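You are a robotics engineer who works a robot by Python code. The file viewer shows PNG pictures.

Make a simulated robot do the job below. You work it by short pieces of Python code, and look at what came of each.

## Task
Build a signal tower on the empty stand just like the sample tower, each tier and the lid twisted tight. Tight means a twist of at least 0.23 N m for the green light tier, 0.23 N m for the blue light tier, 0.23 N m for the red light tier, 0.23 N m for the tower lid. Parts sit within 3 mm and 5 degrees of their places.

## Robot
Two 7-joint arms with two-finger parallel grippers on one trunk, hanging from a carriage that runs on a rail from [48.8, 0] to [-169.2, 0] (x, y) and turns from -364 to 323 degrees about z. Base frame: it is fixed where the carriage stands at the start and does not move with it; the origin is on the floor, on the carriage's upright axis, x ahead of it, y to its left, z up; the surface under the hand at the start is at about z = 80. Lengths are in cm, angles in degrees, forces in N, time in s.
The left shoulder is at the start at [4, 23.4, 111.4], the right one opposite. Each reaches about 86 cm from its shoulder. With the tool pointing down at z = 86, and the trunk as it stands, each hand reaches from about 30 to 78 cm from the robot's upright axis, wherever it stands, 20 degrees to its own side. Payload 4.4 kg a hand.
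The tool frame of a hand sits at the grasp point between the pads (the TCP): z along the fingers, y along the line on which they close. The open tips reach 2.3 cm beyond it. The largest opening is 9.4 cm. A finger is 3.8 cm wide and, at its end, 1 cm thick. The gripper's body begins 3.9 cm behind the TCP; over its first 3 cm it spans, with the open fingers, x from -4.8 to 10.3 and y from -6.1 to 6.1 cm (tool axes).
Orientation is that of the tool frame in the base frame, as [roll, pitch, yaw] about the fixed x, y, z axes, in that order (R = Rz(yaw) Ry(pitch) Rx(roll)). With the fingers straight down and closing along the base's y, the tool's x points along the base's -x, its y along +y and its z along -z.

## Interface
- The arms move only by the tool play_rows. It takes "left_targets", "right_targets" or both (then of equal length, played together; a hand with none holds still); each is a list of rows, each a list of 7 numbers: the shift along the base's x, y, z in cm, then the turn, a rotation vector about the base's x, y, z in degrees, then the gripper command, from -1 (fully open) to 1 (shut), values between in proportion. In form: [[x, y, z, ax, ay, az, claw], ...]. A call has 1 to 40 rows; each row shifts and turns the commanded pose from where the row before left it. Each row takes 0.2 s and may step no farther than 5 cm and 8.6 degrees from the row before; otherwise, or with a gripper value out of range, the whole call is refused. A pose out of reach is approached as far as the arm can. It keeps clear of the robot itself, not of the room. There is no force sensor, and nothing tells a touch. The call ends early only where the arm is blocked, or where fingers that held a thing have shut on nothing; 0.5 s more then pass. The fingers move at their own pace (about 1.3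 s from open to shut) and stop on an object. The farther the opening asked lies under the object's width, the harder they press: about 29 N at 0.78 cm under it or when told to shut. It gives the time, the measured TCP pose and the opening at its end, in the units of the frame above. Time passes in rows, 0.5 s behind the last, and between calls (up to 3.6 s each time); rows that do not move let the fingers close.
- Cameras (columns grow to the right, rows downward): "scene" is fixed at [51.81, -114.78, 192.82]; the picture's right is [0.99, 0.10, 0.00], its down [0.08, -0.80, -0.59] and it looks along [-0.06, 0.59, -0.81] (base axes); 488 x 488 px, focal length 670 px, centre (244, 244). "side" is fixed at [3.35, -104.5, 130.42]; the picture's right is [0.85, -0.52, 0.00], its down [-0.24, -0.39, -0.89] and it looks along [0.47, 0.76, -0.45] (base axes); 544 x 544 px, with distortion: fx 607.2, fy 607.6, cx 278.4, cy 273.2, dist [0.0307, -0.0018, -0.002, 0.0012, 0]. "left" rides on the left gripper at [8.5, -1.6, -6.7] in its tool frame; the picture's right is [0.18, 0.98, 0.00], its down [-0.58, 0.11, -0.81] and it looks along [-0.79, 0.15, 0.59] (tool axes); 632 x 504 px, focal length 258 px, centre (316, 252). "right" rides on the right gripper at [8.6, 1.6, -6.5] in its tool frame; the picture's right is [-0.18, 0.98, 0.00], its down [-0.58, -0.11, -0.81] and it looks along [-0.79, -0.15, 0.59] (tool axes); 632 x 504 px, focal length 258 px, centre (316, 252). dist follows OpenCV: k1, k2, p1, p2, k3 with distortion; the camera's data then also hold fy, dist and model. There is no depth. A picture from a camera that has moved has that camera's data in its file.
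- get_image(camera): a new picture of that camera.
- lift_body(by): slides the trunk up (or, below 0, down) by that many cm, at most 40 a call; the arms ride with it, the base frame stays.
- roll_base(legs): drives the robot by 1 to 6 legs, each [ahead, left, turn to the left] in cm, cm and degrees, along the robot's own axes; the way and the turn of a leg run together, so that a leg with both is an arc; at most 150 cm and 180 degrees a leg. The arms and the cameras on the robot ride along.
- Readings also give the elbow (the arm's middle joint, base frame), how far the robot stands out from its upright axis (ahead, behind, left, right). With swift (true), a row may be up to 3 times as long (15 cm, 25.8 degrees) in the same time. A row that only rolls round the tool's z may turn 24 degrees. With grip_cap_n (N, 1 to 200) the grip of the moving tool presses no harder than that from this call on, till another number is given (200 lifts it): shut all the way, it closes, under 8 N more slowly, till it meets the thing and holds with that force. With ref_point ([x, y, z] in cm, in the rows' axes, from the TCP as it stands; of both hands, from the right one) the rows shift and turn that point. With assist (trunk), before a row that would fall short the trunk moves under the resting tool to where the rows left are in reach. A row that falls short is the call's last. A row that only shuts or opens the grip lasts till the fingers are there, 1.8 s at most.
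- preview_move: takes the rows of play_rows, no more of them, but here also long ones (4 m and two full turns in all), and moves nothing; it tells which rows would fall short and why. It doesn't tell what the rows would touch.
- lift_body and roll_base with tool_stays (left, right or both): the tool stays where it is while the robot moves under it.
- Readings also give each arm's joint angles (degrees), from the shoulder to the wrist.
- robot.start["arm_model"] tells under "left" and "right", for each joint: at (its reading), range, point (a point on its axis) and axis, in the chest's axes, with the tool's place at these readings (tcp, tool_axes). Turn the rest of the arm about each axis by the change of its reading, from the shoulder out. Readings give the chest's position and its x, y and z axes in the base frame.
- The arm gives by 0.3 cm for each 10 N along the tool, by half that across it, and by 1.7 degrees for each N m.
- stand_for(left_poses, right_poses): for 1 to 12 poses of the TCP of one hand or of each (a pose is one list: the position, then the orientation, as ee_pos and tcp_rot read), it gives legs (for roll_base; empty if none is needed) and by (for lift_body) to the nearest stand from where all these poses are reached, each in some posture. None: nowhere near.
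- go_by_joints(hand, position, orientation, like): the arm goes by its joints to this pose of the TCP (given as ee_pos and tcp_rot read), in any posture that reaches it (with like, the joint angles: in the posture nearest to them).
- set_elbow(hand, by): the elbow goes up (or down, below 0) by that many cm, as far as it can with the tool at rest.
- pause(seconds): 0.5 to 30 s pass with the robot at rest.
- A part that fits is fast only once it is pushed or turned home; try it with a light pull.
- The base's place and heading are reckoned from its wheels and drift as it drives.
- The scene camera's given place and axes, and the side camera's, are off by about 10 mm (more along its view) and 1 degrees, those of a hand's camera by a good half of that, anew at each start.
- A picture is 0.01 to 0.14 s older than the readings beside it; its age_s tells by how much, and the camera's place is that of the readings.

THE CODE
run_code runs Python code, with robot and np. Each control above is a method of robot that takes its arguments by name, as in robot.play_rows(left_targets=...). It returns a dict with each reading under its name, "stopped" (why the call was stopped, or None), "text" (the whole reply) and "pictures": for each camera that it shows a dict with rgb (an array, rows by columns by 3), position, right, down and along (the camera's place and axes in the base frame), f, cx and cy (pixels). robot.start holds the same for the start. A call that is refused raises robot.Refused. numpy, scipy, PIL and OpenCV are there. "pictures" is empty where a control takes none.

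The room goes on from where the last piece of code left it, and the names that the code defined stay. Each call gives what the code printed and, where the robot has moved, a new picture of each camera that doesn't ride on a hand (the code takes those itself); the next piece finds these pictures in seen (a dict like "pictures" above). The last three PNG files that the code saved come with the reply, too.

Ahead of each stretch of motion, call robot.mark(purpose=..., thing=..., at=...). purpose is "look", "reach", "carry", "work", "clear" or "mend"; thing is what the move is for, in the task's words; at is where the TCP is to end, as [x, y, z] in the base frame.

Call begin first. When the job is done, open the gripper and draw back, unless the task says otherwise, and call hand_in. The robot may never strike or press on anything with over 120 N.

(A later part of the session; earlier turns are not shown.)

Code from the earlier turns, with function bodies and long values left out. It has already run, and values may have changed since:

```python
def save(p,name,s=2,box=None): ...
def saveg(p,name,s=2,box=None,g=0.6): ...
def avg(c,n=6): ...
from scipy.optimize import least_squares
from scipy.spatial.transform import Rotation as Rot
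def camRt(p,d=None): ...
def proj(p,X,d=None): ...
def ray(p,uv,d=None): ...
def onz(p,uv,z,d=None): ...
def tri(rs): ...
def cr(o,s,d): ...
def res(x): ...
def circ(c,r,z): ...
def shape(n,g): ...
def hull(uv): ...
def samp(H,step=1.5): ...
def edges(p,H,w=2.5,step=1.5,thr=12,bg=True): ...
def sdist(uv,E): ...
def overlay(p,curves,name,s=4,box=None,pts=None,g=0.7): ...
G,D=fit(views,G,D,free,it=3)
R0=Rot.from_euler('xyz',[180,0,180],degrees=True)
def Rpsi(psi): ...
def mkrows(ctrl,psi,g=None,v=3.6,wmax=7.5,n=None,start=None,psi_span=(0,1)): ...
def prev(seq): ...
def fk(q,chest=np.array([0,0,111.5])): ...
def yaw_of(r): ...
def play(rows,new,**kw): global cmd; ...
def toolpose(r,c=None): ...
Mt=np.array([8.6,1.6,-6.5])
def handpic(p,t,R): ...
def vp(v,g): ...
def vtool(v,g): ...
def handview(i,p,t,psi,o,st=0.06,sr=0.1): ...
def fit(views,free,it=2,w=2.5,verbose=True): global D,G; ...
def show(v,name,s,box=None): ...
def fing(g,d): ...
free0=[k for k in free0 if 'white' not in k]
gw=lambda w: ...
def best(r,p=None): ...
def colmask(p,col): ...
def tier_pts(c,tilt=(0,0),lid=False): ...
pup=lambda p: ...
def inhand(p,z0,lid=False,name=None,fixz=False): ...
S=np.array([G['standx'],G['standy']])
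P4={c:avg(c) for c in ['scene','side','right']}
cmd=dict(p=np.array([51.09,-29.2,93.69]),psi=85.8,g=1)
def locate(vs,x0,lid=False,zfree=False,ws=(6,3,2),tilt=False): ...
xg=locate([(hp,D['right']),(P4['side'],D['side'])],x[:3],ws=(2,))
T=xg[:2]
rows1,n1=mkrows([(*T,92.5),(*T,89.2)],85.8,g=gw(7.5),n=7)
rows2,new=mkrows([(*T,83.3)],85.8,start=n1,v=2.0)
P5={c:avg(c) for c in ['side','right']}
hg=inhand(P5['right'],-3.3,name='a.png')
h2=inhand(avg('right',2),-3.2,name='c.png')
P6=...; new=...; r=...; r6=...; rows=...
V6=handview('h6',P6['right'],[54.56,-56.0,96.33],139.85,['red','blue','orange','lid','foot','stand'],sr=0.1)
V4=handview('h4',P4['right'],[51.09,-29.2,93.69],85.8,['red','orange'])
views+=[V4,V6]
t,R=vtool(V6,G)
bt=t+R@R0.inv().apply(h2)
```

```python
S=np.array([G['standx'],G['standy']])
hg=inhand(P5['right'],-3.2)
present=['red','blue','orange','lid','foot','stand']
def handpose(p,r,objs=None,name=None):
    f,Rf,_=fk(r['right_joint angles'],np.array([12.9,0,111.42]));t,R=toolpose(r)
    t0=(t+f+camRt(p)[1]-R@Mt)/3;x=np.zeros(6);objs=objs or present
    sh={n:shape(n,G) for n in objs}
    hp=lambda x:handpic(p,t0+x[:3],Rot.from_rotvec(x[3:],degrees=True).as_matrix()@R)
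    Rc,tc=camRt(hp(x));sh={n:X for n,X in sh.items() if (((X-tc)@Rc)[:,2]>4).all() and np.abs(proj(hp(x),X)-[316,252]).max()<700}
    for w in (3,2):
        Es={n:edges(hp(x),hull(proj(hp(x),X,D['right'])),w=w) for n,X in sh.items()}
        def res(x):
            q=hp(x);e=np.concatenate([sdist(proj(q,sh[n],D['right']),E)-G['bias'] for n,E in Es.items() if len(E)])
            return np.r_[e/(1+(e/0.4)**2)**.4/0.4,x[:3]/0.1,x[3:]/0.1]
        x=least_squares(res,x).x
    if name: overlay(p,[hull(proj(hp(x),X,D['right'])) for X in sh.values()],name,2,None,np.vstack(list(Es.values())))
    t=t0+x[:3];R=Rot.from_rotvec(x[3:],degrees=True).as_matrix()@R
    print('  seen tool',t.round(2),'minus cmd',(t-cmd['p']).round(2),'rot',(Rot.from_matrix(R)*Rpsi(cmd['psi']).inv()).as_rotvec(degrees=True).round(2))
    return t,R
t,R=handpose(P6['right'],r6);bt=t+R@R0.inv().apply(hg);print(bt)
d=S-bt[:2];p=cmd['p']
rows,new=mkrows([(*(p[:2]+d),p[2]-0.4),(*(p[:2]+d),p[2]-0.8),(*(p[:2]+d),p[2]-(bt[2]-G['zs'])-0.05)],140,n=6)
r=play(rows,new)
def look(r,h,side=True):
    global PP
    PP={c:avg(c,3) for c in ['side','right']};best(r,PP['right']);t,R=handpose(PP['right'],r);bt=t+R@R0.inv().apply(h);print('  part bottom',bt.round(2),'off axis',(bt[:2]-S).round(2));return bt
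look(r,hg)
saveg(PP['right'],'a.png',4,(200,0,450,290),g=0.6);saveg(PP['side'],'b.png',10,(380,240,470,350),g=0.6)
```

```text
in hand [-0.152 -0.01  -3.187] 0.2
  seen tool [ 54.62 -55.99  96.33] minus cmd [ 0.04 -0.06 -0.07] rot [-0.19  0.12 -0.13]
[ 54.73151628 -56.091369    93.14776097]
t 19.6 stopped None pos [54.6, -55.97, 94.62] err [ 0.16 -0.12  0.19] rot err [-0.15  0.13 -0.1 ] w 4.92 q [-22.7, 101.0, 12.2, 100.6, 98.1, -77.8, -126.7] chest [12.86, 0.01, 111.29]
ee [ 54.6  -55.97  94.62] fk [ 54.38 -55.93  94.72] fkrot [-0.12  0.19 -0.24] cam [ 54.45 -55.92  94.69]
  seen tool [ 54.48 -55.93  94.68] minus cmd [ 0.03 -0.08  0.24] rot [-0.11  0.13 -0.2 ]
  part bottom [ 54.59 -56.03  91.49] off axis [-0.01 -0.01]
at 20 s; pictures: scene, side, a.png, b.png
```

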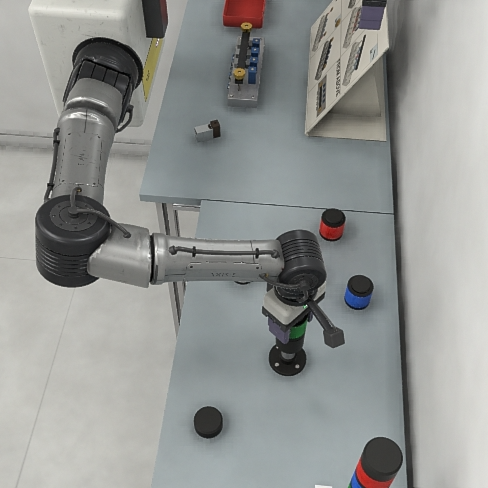

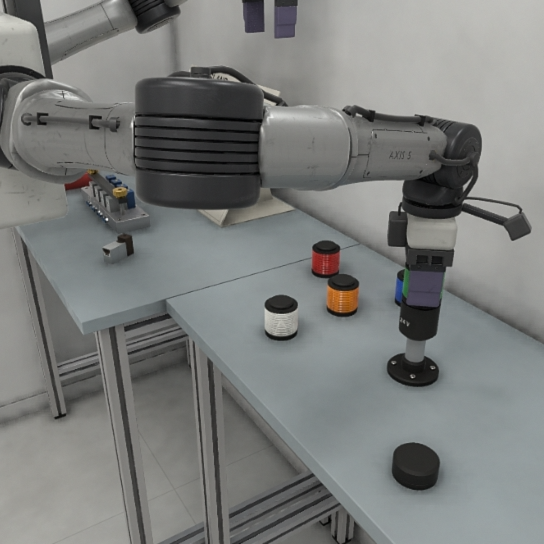

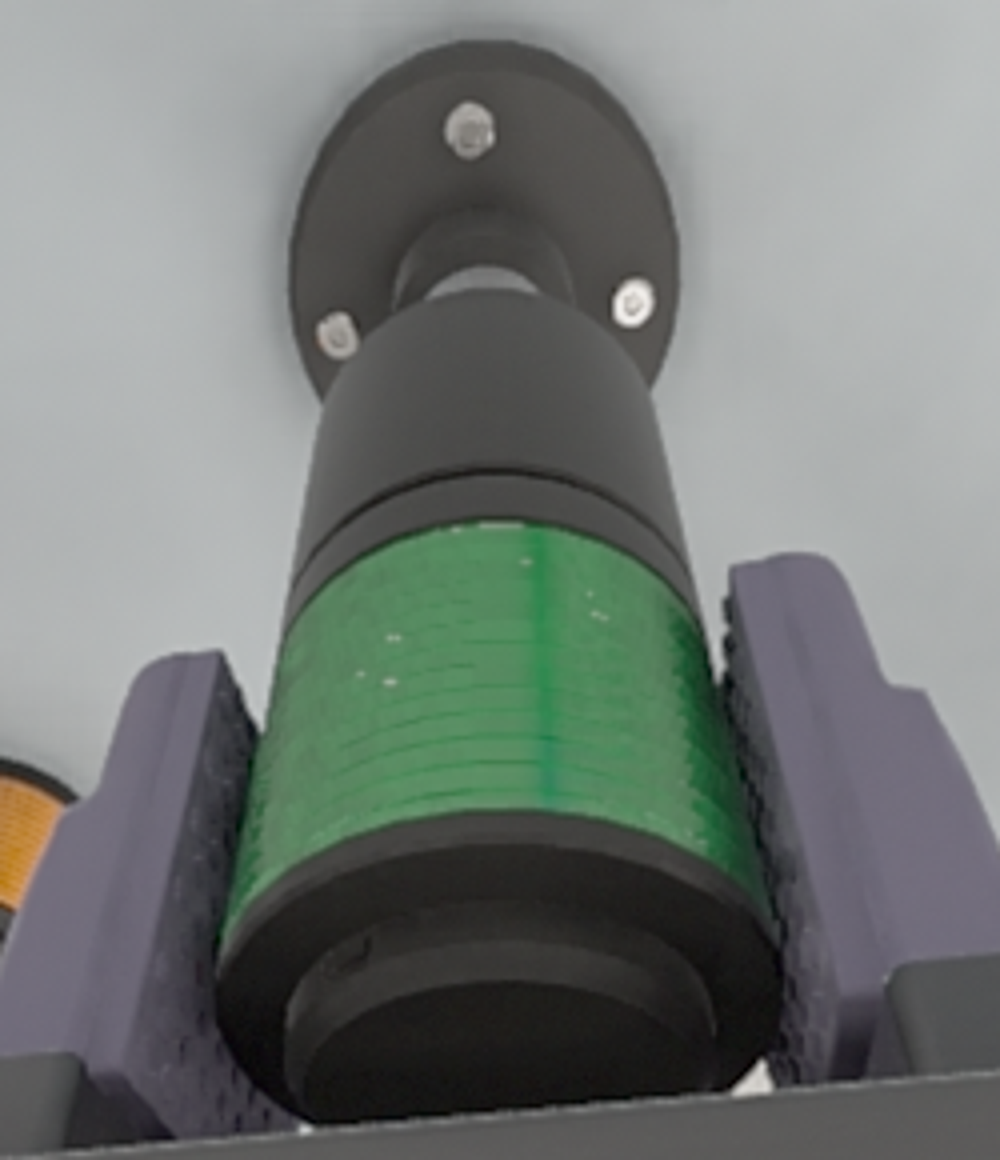

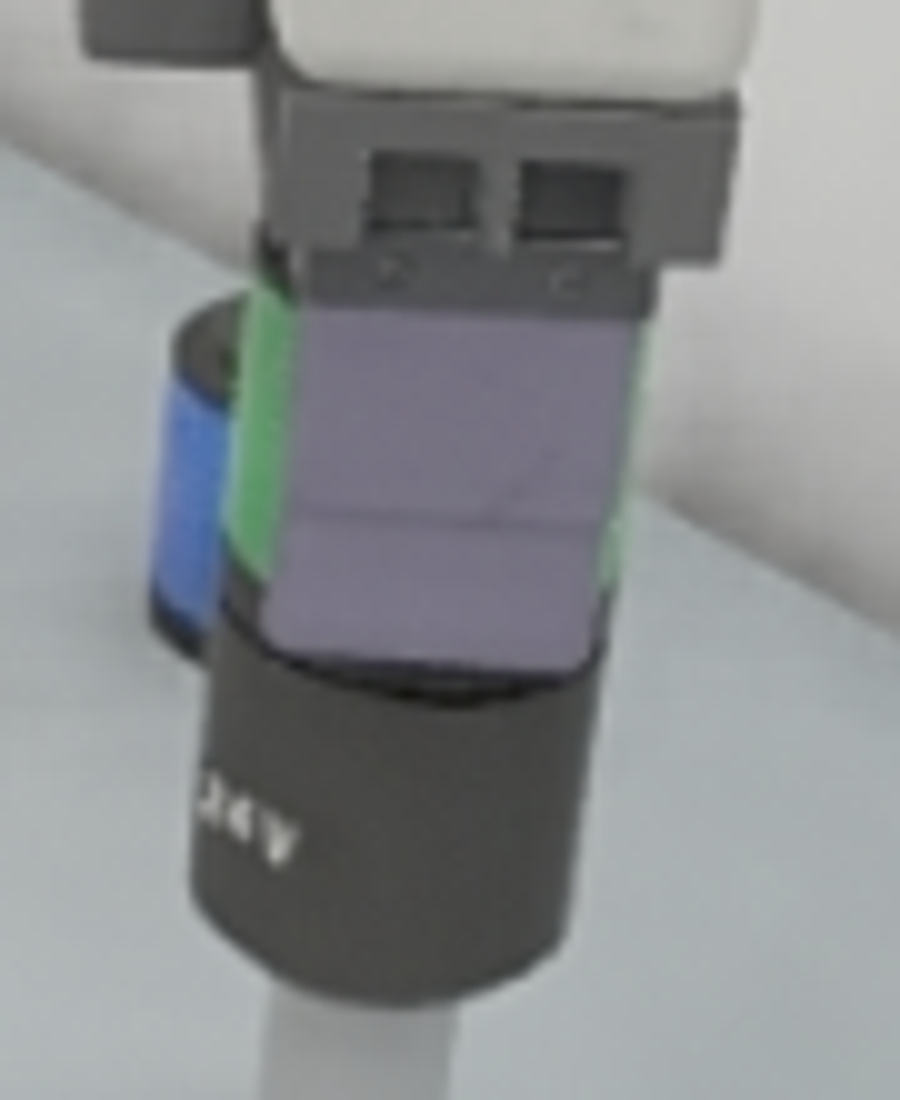

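```python
def twist(a,h,dz=0,step=8.0,dxy=(0,0),**kw):
    n=int(np.ceil(abs(a)/step));rows=[];psi=cmd['psi'];o=lambda s:Rot.from_euler('z',s,degrees=True).apply(h)[:2]
    p=cmd['p'].copy()
    for i in range(n):
        d=o(psi)-o(psi-a/n)+np.array(dxy)/n;psi-=a/n;rows.append([float(d[0]),float(d[1]),dz/n,0,0,-a/n,1]);p+=rows[-1][:3]
    return play(rows,dict(p=p,psi=psi,g=1),**kw)
robot.mark(purpose='work',thing='green light tier',at=[*map(float,S),94.42])
r=twist(24,hg)
look(r,hg)
saveg(PP['right'],'a.png',4,(200,0,450,290),g=0.6);saveg(PP['side'],'b.png',10,(380,240,470,350),g=0.6)
```

```text
t 20.6 stopped None pos [54.65, -55.94, 94.57] err [ 0.16 -0.13  0.14] rot err [-0.13  0.27  0.3 ] w 4.9 q [-22.4, 101.8, 11.2, 100.5, 98.8, -76.9, -103.2] chest [12.85, 0.02, 111.28]
ee [ 54.65 -55.94  94.57] fk [ 54.47 -55.9   94.74] fkrot [-0.08  0.13  0.13] cam [ 54.44 -55.9   94.63]
  seen tool [ 54.52 -55.88  94.62] minus cmd [ 0.03 -0.07  0.19] rot [-0.06  0.18  0.25]
  part bottom [ 54.58 -56.02  91.43] off axis [-0.01 -0.  ]
at 21 s; pictures: scene, side, a.png, b.png
```

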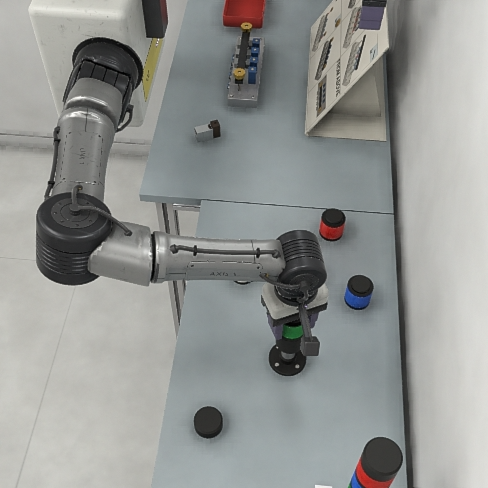

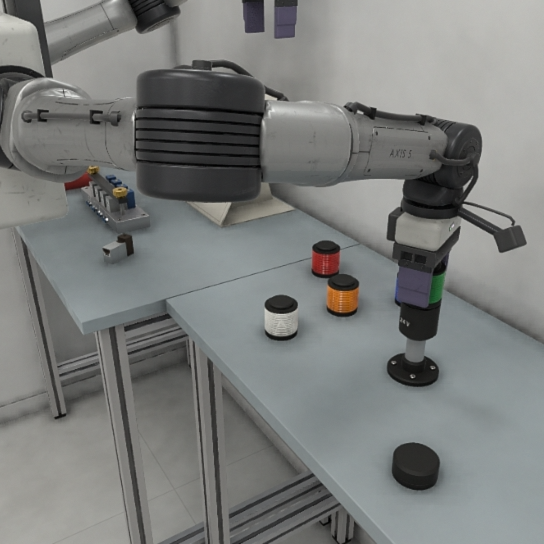

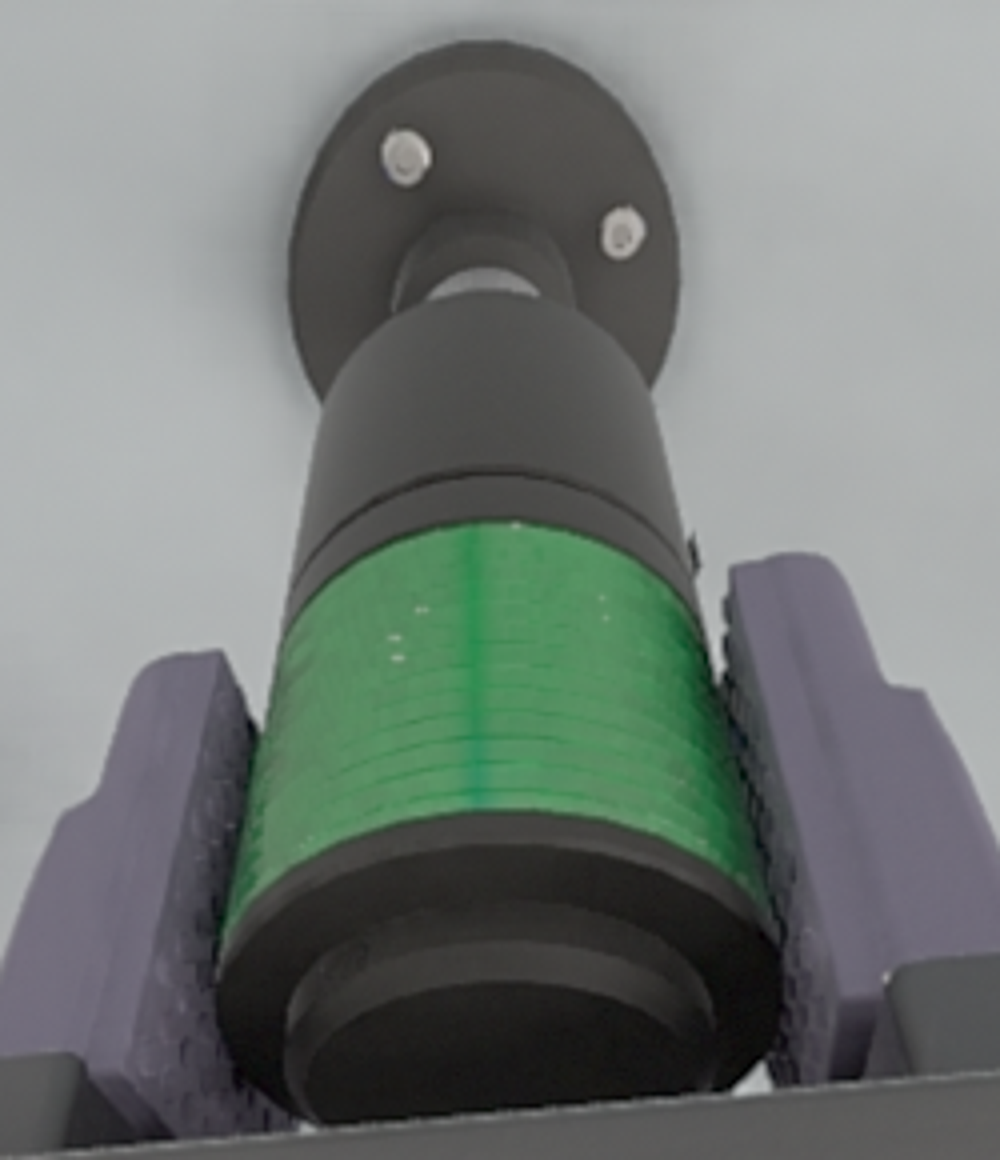

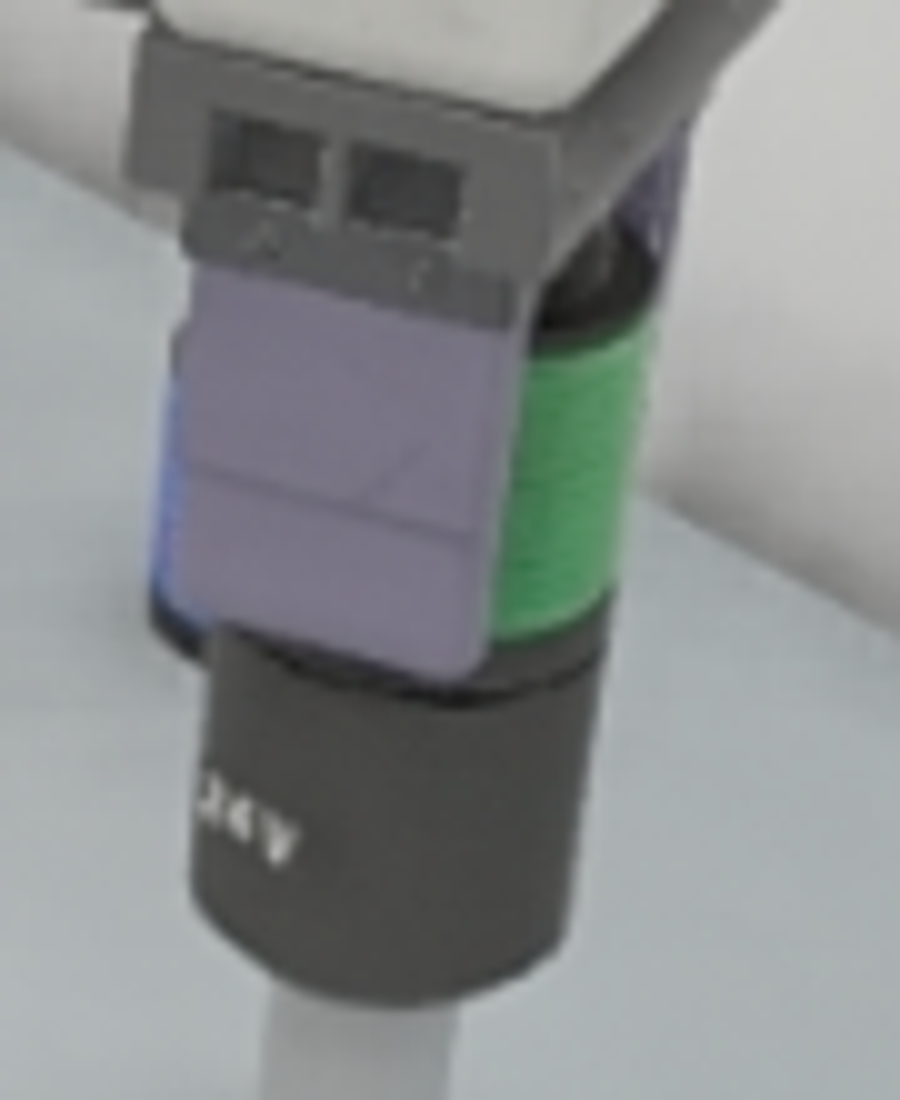

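```python
for a in [32,16,16,12,12]:
    r=twist(a,hg);bt=look(r,hg);print('turned',140-cmd['psi'])
    if r['stopped'] or yaw_of(r)[2]>0.65: break
saveg(PP['right'],'a.png',4,(200,0,450,290),g=0.6);saveg(PP['side'],'b.png',10,(380,240,470,350),g=0.6)
```

```text
t 21.7 stopped None pos [54.74, -55.86, 94.57] err [ 0.17 -0.07  0.14] rot err [-0.08  0.21  0.2 ] w 4.9 q [-23.6, 101.8, 12.1, 100.4, 98.8, -76.7, -71.0] chest [12.83, 0.06, 111.39]
ee [ 54.74 -55.86  94.57] fk [ 54.54 -55.81  94.5 ] fkrot [0.02 0.23 0.  ] cam [ 54.59 -55.88  94.52]
  seen tool [ 54.6  -55.86  94.53] minus cmd [ 0.03 -0.07  0.1 ] rot [0.02 0.18 0.2 ]
  part bottom [ 54.58 -56.01  91.34] off axis [-0.01  0.01]
turned 56.0
t 22.4 stopped None pos [54.79, -55.87, 94.53] err [ 0.18 -0.07  0.1 ] rot err [0.17 0.15 0.2 ] w 4.9 q [-23.0, 102.0, 11.1, 100.3, 99.1, -76.3, -55.4] chest [12.88, 0.1, 111.39]
ee [ 54.79 -55.87  94.53] fk [ 54.47 -55.92  94.41] fkrot [0.11 0.26 0.13] cam [ 54.66 -55.74  94.42]
  seen tool [ 54.64 -55.87  94.49] minus cmd [ 0.03 -0.08  0.05] rot [0.11 0.14 0.2 ]
  part bottom [ 54.59 -56.01  91.3 ] off axis [-0.01  0.  ]
turned 72.0
t 23.3 stopped None pos [54.77, -55.87, 94.32] err [ 0.12 -0.05 -0.11] rot err [0.12 0.16 0.  ] w 4.9 q [-22.9, 102.7, 10.4, 100.2, 99.7, -75.5, -39.3] chest [12.87, 0.08, 111.39]
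ee [ 54.77 -55.87  94.32] fk [ 54.58 -55.89  94.43] fkrot [ 0.12  0.17 -0.09] cam [ 54.61 -55.91  94.45]
  seen tool [ 54.67 -55.89  94.46] minus cmd [ 0.02 -0.07  0.02] rot [0.11 0.07 0.01]
  part bottom [ 54.58 -56.01  91.27] off axis [-0.01  0.01]
turned 88.0
t 24.0 stopped None pos [54.82, -55.79, 94.45] err [0.14 0.05 0.02] rot err [ 0.26 -0.3   1.5 ] w 4.95 q [-22.5, 102.8, 9.8, 100.1, 99.9, -74.9, -29.0] chest [12.78, -0.0, 111.42]
ee [ 54.82 -55.79  94.45] fk [ 54.64 -55.96  94.4 ] fkrot [ 0.28 -0.21  1.38] cam [ 54.81 -55.71  94.44]
  seen tool [ 54.77 -55.85  94.48] minus cmd [ 0.09 -0.01  0.05] rot [ 0.26 -0.36  1.54]
  part bottom [ 54.68 -55.95  91.29] off axis [0.08 0.07]
turned 100.0
at 24 s; pictures: scene, side, a.png, b.png
```

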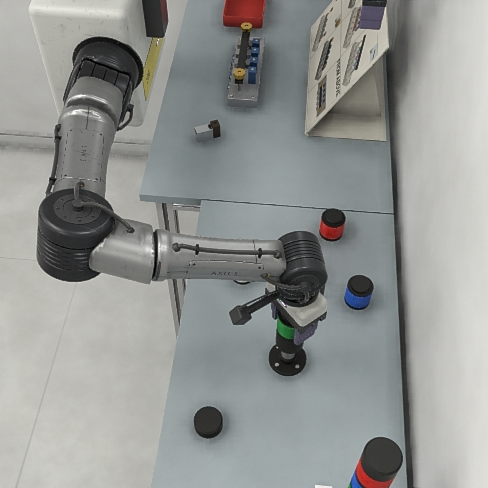

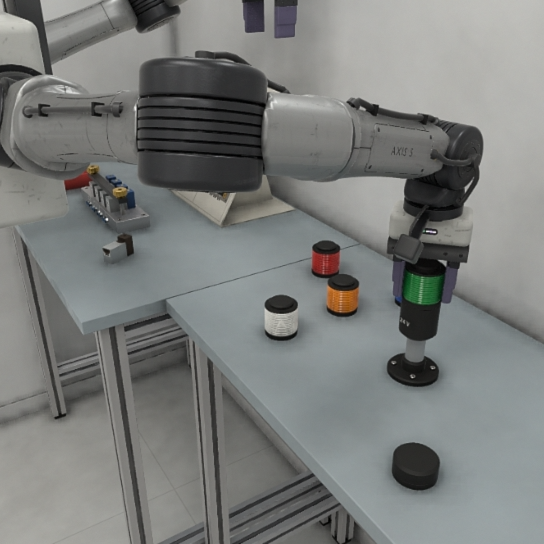

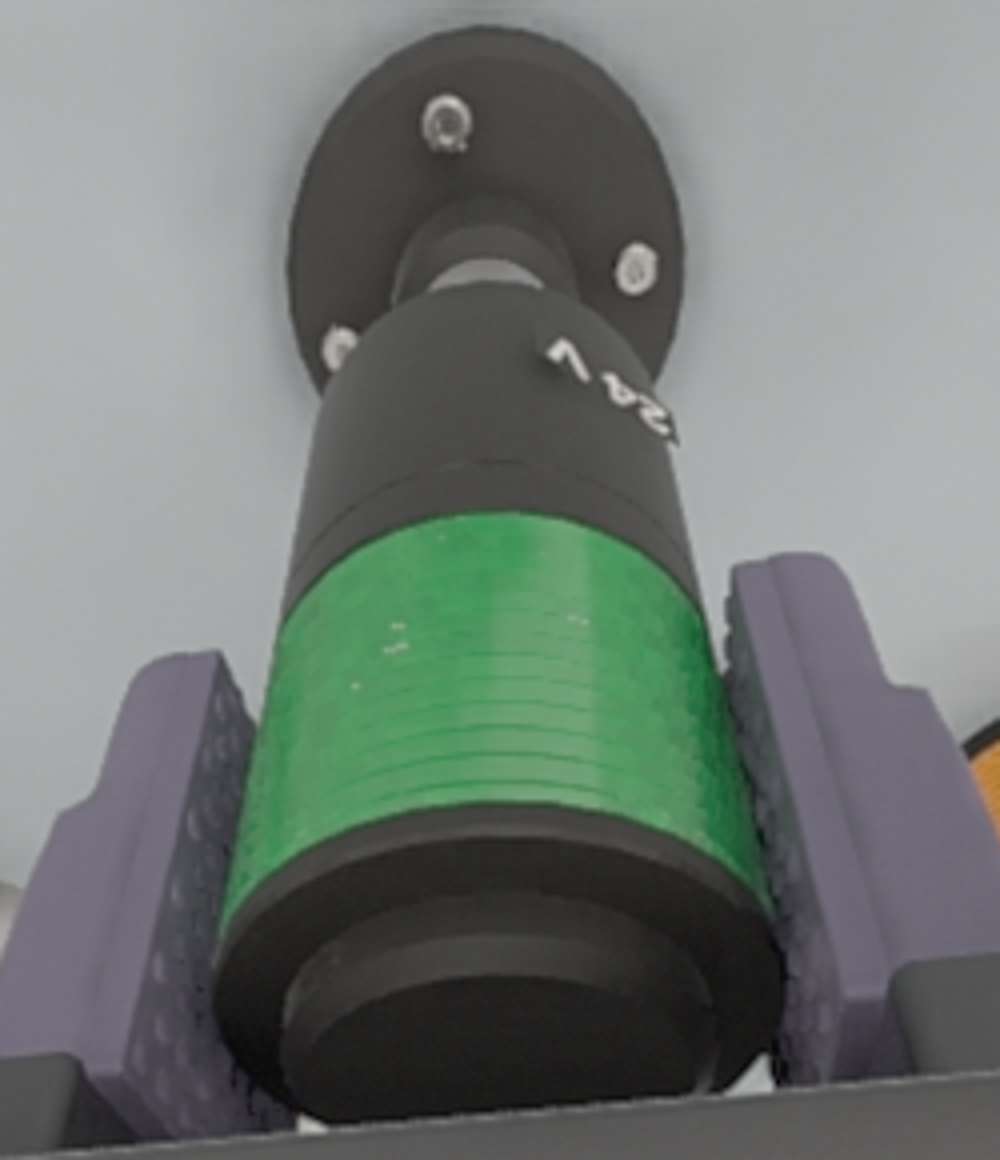

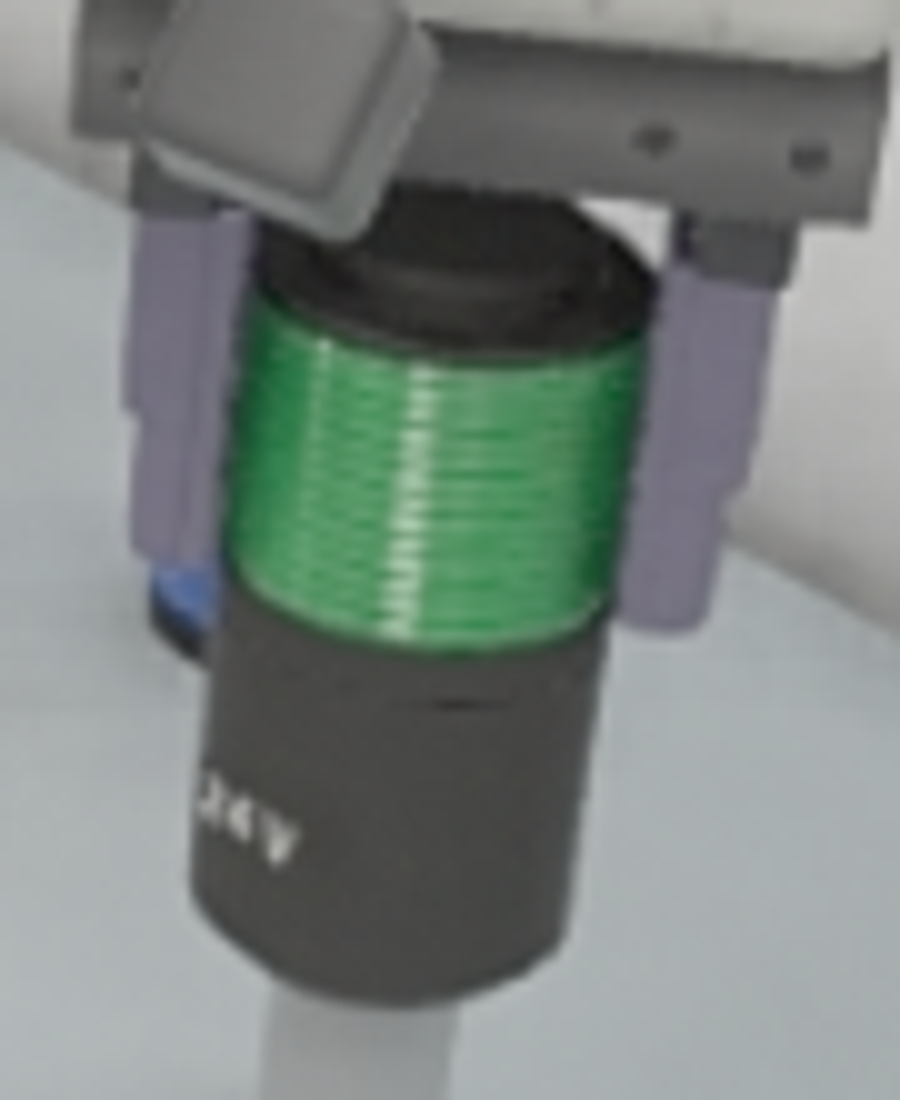

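```python
def path(pts,psi,g=None,v=3.2,wmax=7.8,rad=4.0,s0=0,s1=0,start=None,a=0.22):
    # polyline with rounded corners; the hand turns between s0 from the start and s1 from the end
    st=start or cmd;P=np.array([st['p']]+[np.array(c,float) for c in pts]);B=[P[0]];u=np.linspace(0,1,40)[:,None]
    rad=np.broadcast_to(rad,(len(P)-2,))
    for i in range(1,len(P)-1):
        a_,b_=P[i-1]-P[i],P[i+1]-P[i];la,lb=np.linalg.norm(a_),np.linalg.norm(b_)
        A=P[i]+a_/la*min(rad[i-1],la*(1 if i==1 else .5));C=P[i]+b_/lb*min(rad[i-1],lb*(1 if i==len(P)-2 else .5))
        B+=list((1-u)**2*A+2*u*(1-u)*P[i]+u*u*C)
    B=np.array(B+[P[-1]]);s=np.r_[0,np.cumsum(np.linalg.norm(np.diff(B,axis=0),axis=1))];L=s[-1];dp=psi-st['psi']
    g=st['g'] if g is None else g
    for n in range(3,41):
        t=(np.arange(n)+.5)/n;w=np.sin(np.minimum(1,np.minimum(t,1-t)/a)*np.pi/2);f=np.r_[0,np.cumsum(w)]/w.sum()*L
        A=np.clip((f-s0)/(L-s0-s1),0,1)*dp
        if np.diff(f).max()<=v and abs(np.diff(A)).max()<=wmax: break
    Q=np.stack([np.interp(f,s,B[:,i]) for i in range(3)],1)
    return [[*map(float,Q[i+1]-Q[i]),0.,0.,float(A[i+1]-A[i]),float(g)] for i in range(n)],dict(p=P[-1].copy(),psi=psi,g=g)
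def pull(h):
    r=play([[0,0,0.15,0,0,0,1],[0,0,0.15,0,0,0,1]],dict(cmd,p=cmd['p']+[0,0,0.3]));return look(r,h)
b0=bt;b1=pull(hg)
if b1[2]-b0[2]<0.1:
    B=np.array([G['bluex'],G['bluey']])
    robot.mark(purpose='clear',thing='green light tier',at=[*map(float,S),101.0])
    r=play([[0,0,0,0,0,0,gw(7.5)]],dict(cmd,g=gw(7.5)))
    rows,new=path([(*cmd['p'][:2],102.3),(*(B+[-.02,.06]),101),(*(B+[-.02,.06]),83.35)],40,rad=[3,7])
    rows+=[[0,0,0,0,0,0,gw(7.5)],[0,0,0,0,0,0,1],[0,0,0,0,0,0,1]];new['g']=1
    tx=robot.preview_move(right_targets=rows)['text'];print(len(rows),tx)
    if 'every row' in tx and r['right_grip_width']>7:
        robot.mark(purpose='reach',thing='blue light tier',at=[*map(float,B),83.3])
        r=play(rows,new);P7={c:avg(c) for c in ['scene','side','right']};best(r,P7['right'])
        hb=inhand(P7['right'],-3.25,name='a.png')
```

```text
t 24.5 stopped None pos [54.82, -55.79, 94.45] err [ 0.14  0.05 -0.28] rot err [ 0.26 -0.3   1.5 ] w 4.92 q [-22.4, 102.8, 9.8, 100.2, 99.8, -74.9, -28.9] chest [12.79, -0.01, 111.41]
ee [ 54.82 -55.79  94.45] fk [ 54.66 -55.93  94.46] fkrot [ 0.2  -0.31  1.4 ] cam [ 54.81 -55.71  94.44]
  seen tool [ 54.77 -55.85  94.48] minus cmd [ 0.09 -0.01 -0.25] rot [ 0.25 -0.34  1.5 ]
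  part bottom [ 54.68 -55.94  91.29] off axis [0.08 0.07]
t 25.5 stopped None pos [54.78, -55.91, 94.64] err [ 0.1  -0.07 -0.09] rot err [ 0.06 -0.08 -0.1 ] w 7.49 q [-21.8, 102.9, 9.7, 100.3, 100.0, -75.5, -27.3] chest [12.77, -0.02, 111.43]
19 every row is in reach
t 30.6 stopped None pos [67.61, -41.58, 83.47] err [0.15 0.05 0.12] rot err [ 0.06 -0.08 -0.1 ] w 4.92 q [-66.4, 134.0, 28.9, 87.4, 114.0, -49.3, -16.4] chest [12.78, -0.03, 111.42]
ee [ 67.61 -41.58  83.47] fk [ 67.4  -41.72  83.42] fkrot [ 0.15 -0.13 -0.19] cam [ 67.41 -41.51  83.36]
in hand [-0.031 -0.007 -3.408] 0.19
at 31 s; pictures: scene, side, a.png
```

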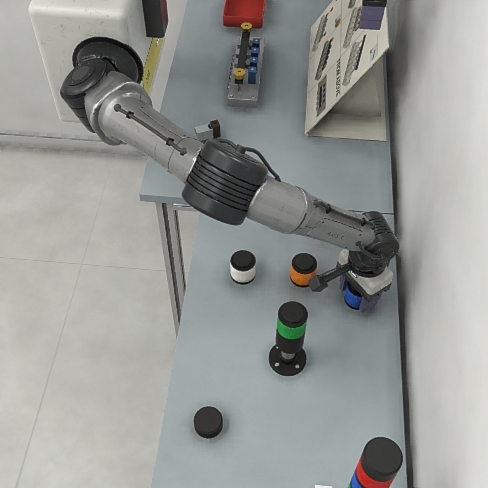

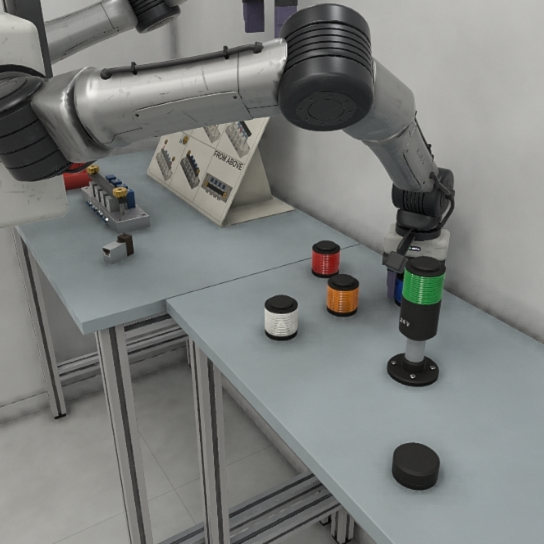

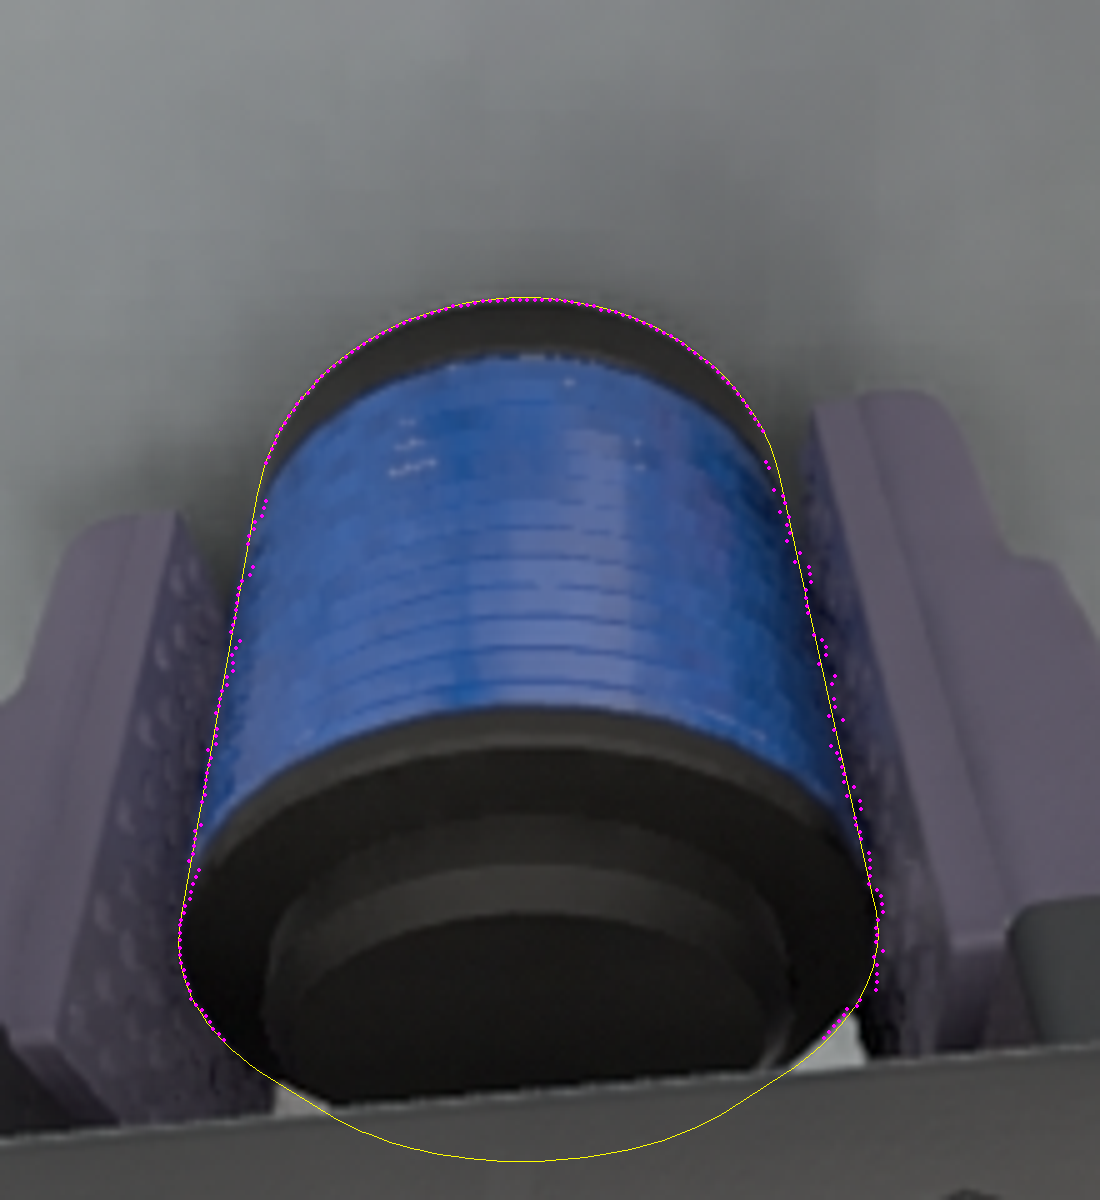

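```python
locate([(P7['side'],D['side']),(P7['scene'],D['scene'])],[*S,91.25],zfree=True,ws=(2,2))
hb=inhand(P7['right'],-3.36,fixz=True)
present=['red','orange','lid','foot','stand']
def over(h,psi=140): return S-Rot.from_euler('z',psi,degrees=True).apply(h)[:2]-np.array([0.03,-0.07])
T=over(hb);ztop=96.26
robot.mark(purpose='carry',thing='blue light tier',at=[*map(float,S),ztop+3.36])
rows,new=path([(*cmd['p'][:2],103.5),(*T,104),(*T,ztop+2-hb[2])],140,rad=[7,2.5],s0=11.5,s1=0.5,v=2.8,wmax=8.3)
tx=robot.preview_move(right_targets=rows)['text'];print(len(rows),tx)
assert 'every row' in tx
r=play(rows,new)
if r['stopped'] is None: bt=look(r,hb)
saveg(PP['right'],'a.png',2,g=0.7);saveg(PP['side'],'b.png',8,(380,200,480,350),g=0.6)
```

```text
located [ 54.593 -56.001  91.318   0.      0.   ] [51, 59] 0.21
in hand [-0.051 -0.    -3.36 ] 0.23
21 every row is in reach
t 35.2 stopped None pos [54.54, -55.96, 101.63] err [ 0.01 -0.05  0.01] rot err [ 0.01 -0.14  0.  ] w 4.92 q [-24.2, 98.0, 27.6, 99.4, 97.8, -92.0, -126.8] chest [12.95, 0.06, 111.29]
ee [ 54.54 -55.96 101.63] fk [ 54.45 -55.99 101.71] fkrot [ 0.06  0.08 -0.16] cam [ 54.49 -55.97 101.5 ]
  seen tool [ 54.54 -55.93 101.65] minus cmd [ 0.02 -0.02  0.03] rot [ 0.09 -0.09 -0.1 ]
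  part bottom [ 54.59 -55.96  98.29] off axis [-0.01  0.06]
at 35 s; pictures: scene, side, a.png, b.png
```

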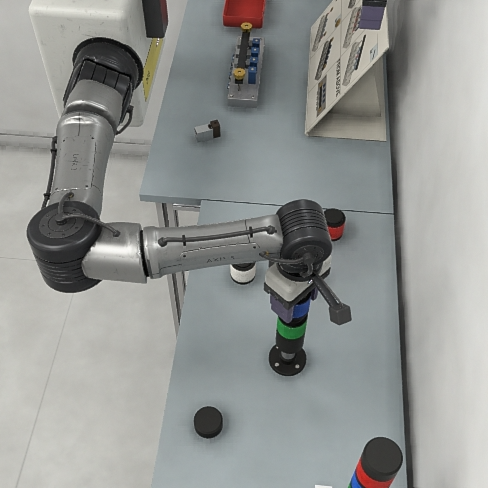

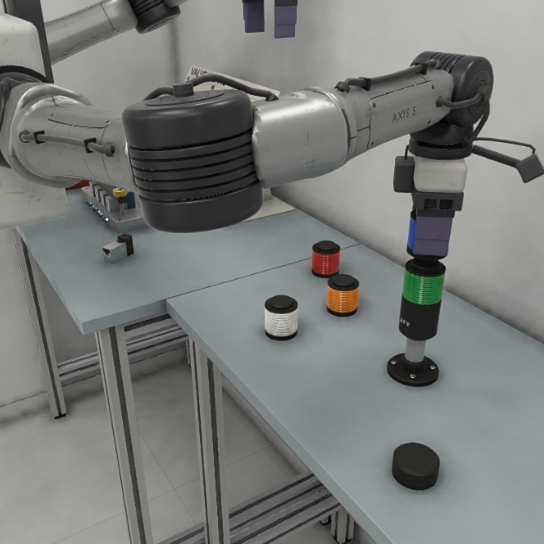

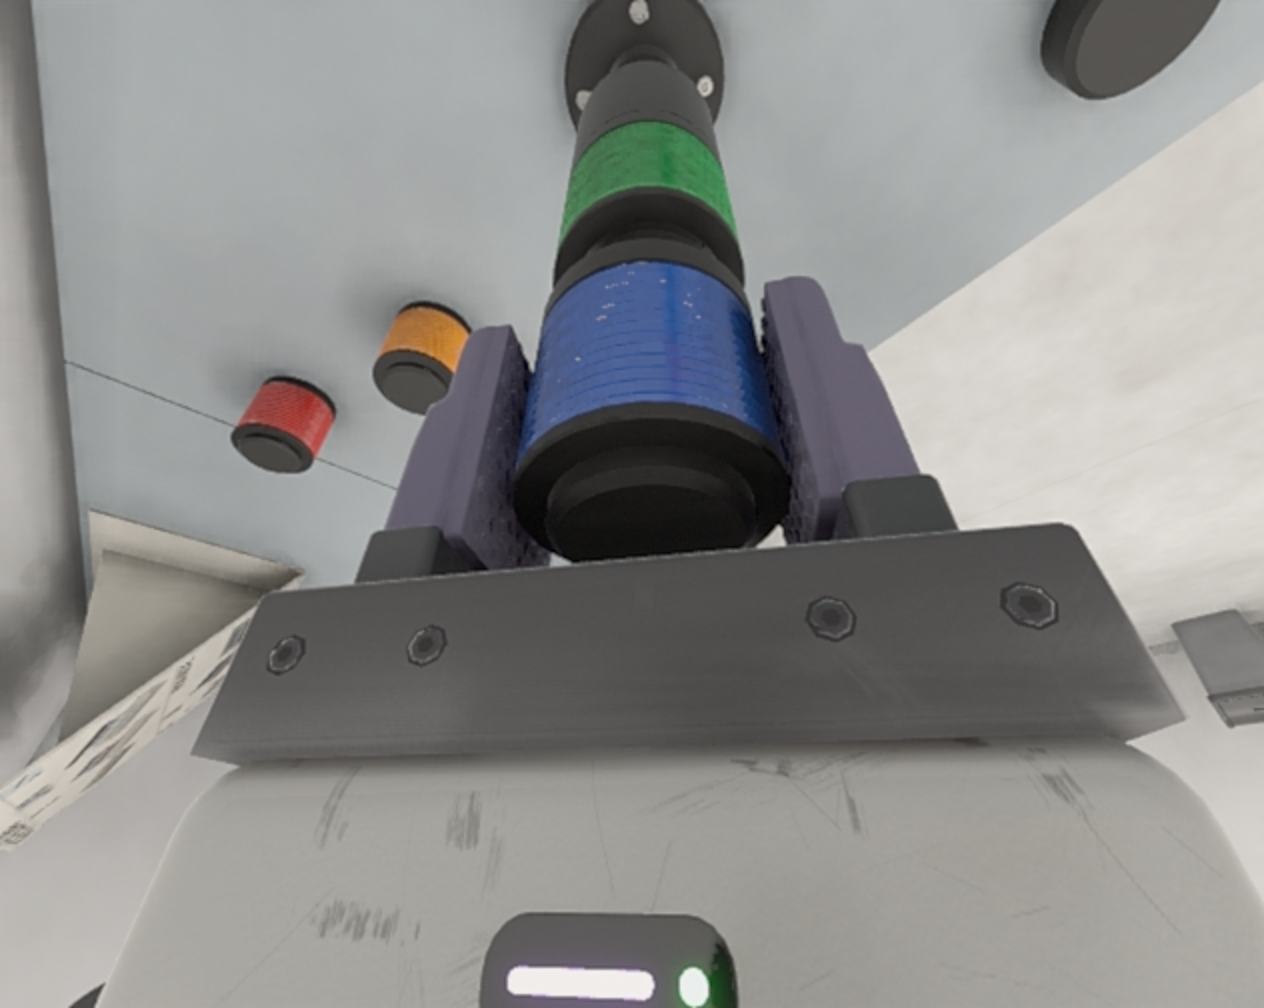

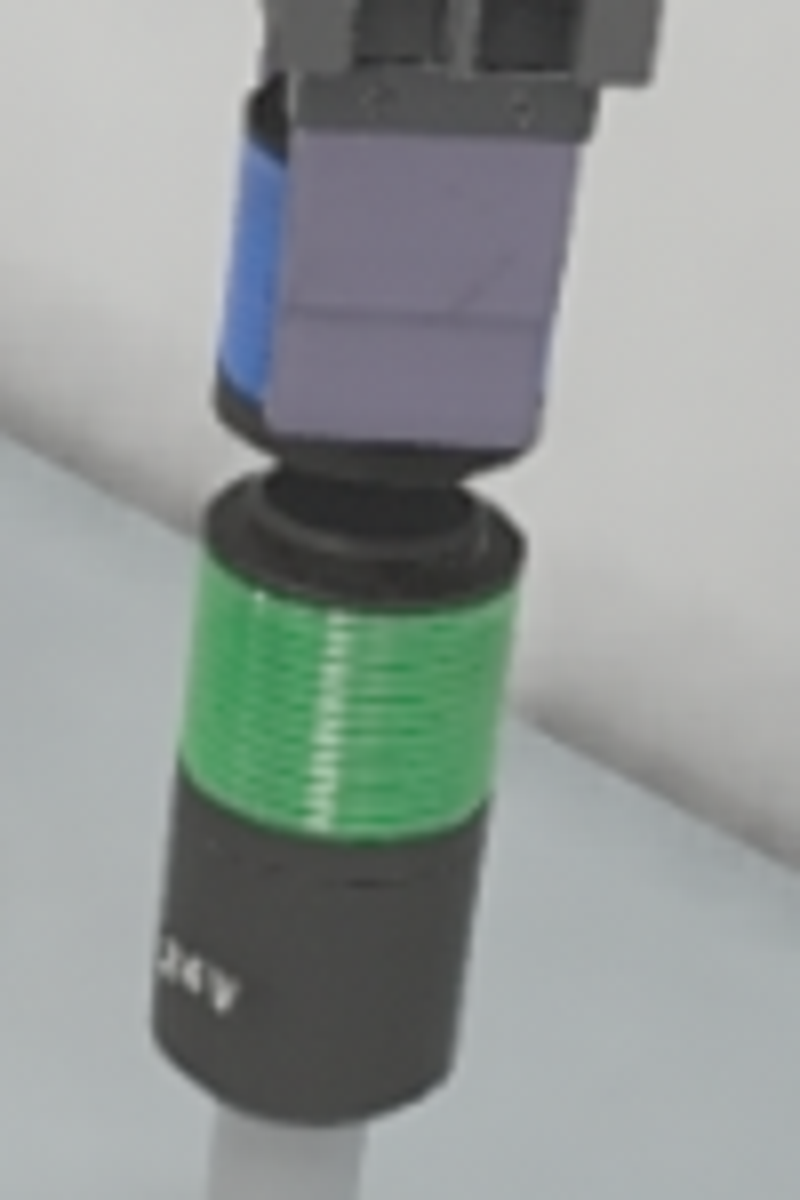

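```python
def seat_twist(h,bt,ztop,thing):
    d=S-bt[:2];p=cmd['p']
    rows,new=mkrows([(*(p[:2]+d),p[2]-0.4),(*(p[:2]+d),p[2]-0.8),(*(p[:2]+d),p[2]-(bt[2]-ztop)-0.07)],cmd['psi'],n=5)
    r=play(rows,new);b=look(r,h)
    if r['stopped'] or b[2]-ztop>0.38: print('not seated');return b,r
    robot.mark(purpose='work',thing=thing,at=[*map(float,S),float(ztop-h[2])]);p0=cmd['psi'];base=None
    for a in [76,24,12,12,12]:
        r=twist(a,h,step=8.5);b=look(r,h);print('turned',p0-cmd['psi'])
        if r['stopped'] or yaw_of(r)[2]>1.0: break
    return b,r
bt,r=seat_twist(hb,bt,96.24,'blue light tier')
saveg(PP['right'],'a.png',4,(200,0,450,290),g=0.6);saveg(PP['side'],'b.png',8,(380,200,480,350),g=0.6)
```

```text
t 36.5 stopped None pos [54.62, -55.85, 99.86] err [0.08 0.12 0.36] rot err [ 0.  -0.  -0.1] w 4.92 q [-25.5, 97.5, 26.5, 99.8, 97.0, -89.8, -126.8] chest [12.96, 0.01, 111.31]
ee [ 54.62 -55.85  99.86] fk [ 54.42 -56.    99.89] fkrot [ 0.16  0.19 -0.12] cam [ 54.54 -55.98  99.79]
  seen tool [ 54.54 -56.    99.91] minus cmd [ 0.   -0.03  0.42] rot [ 0.07  0.01 -0.1 ]
  part bottom [ 54.58 -56.03  96.55] off axis [-0.02 -0.01]
t 38.6 stopped None pos [54.73, -56.03, 99.67] err [ 0.13 -0.07  0.17] rot err [0.13 0.05 0.4 ] w 4.92 q [-23.3, 98.1, 23.7, 99.7, 97.6, -88.9, -51.4] chest [12.82, 0.05, 111.11]
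ee [ 54.73 -56.03  99.67] fk [ 54.47 -56.04  99.92] fkrot [0.24 0.01 0.27] cam [ 54.53 -55.88  99.65]
  seen tool [ 54.62 -55.97  99.73] minus cmd [ 0.02 -0.01  0.24] rot [0.1  0.03 0.4 ]
  part bottom [ 54.59 -56.01  96.37] off axis [-0.    0.01]
turned 76.0
t 39.5 stopped None pos [54.77, -55.99, 99.63] err [ 0.15 -0.02  0.13] rot err [ 0.07 -0.08  1.8 ] w 4.97 q [-22.5, 98.6, 22.5, 99.8, 97.8, -88.4, -28.6] chest [12.82, 0.05, 111.12]
ee [ 54.77 -55.99  99.63] fk [ 54.53 -55.98  99.96] fkrot [ 0.02 -0.03  1.6 ] cam [ 54.62 -55.99  99.65]
  seen tool [ 54.65 -55.95  99.7 ] minus cmd [0.04 0.02 0.21] rot [ 0.04 -0.06  1.72]
  part bottom [ 54.62 -55.98  96.34] off axis [0.02 0.03]
turned 100.0
at 39 s; pictures: scene, side, a.png, b.png
```

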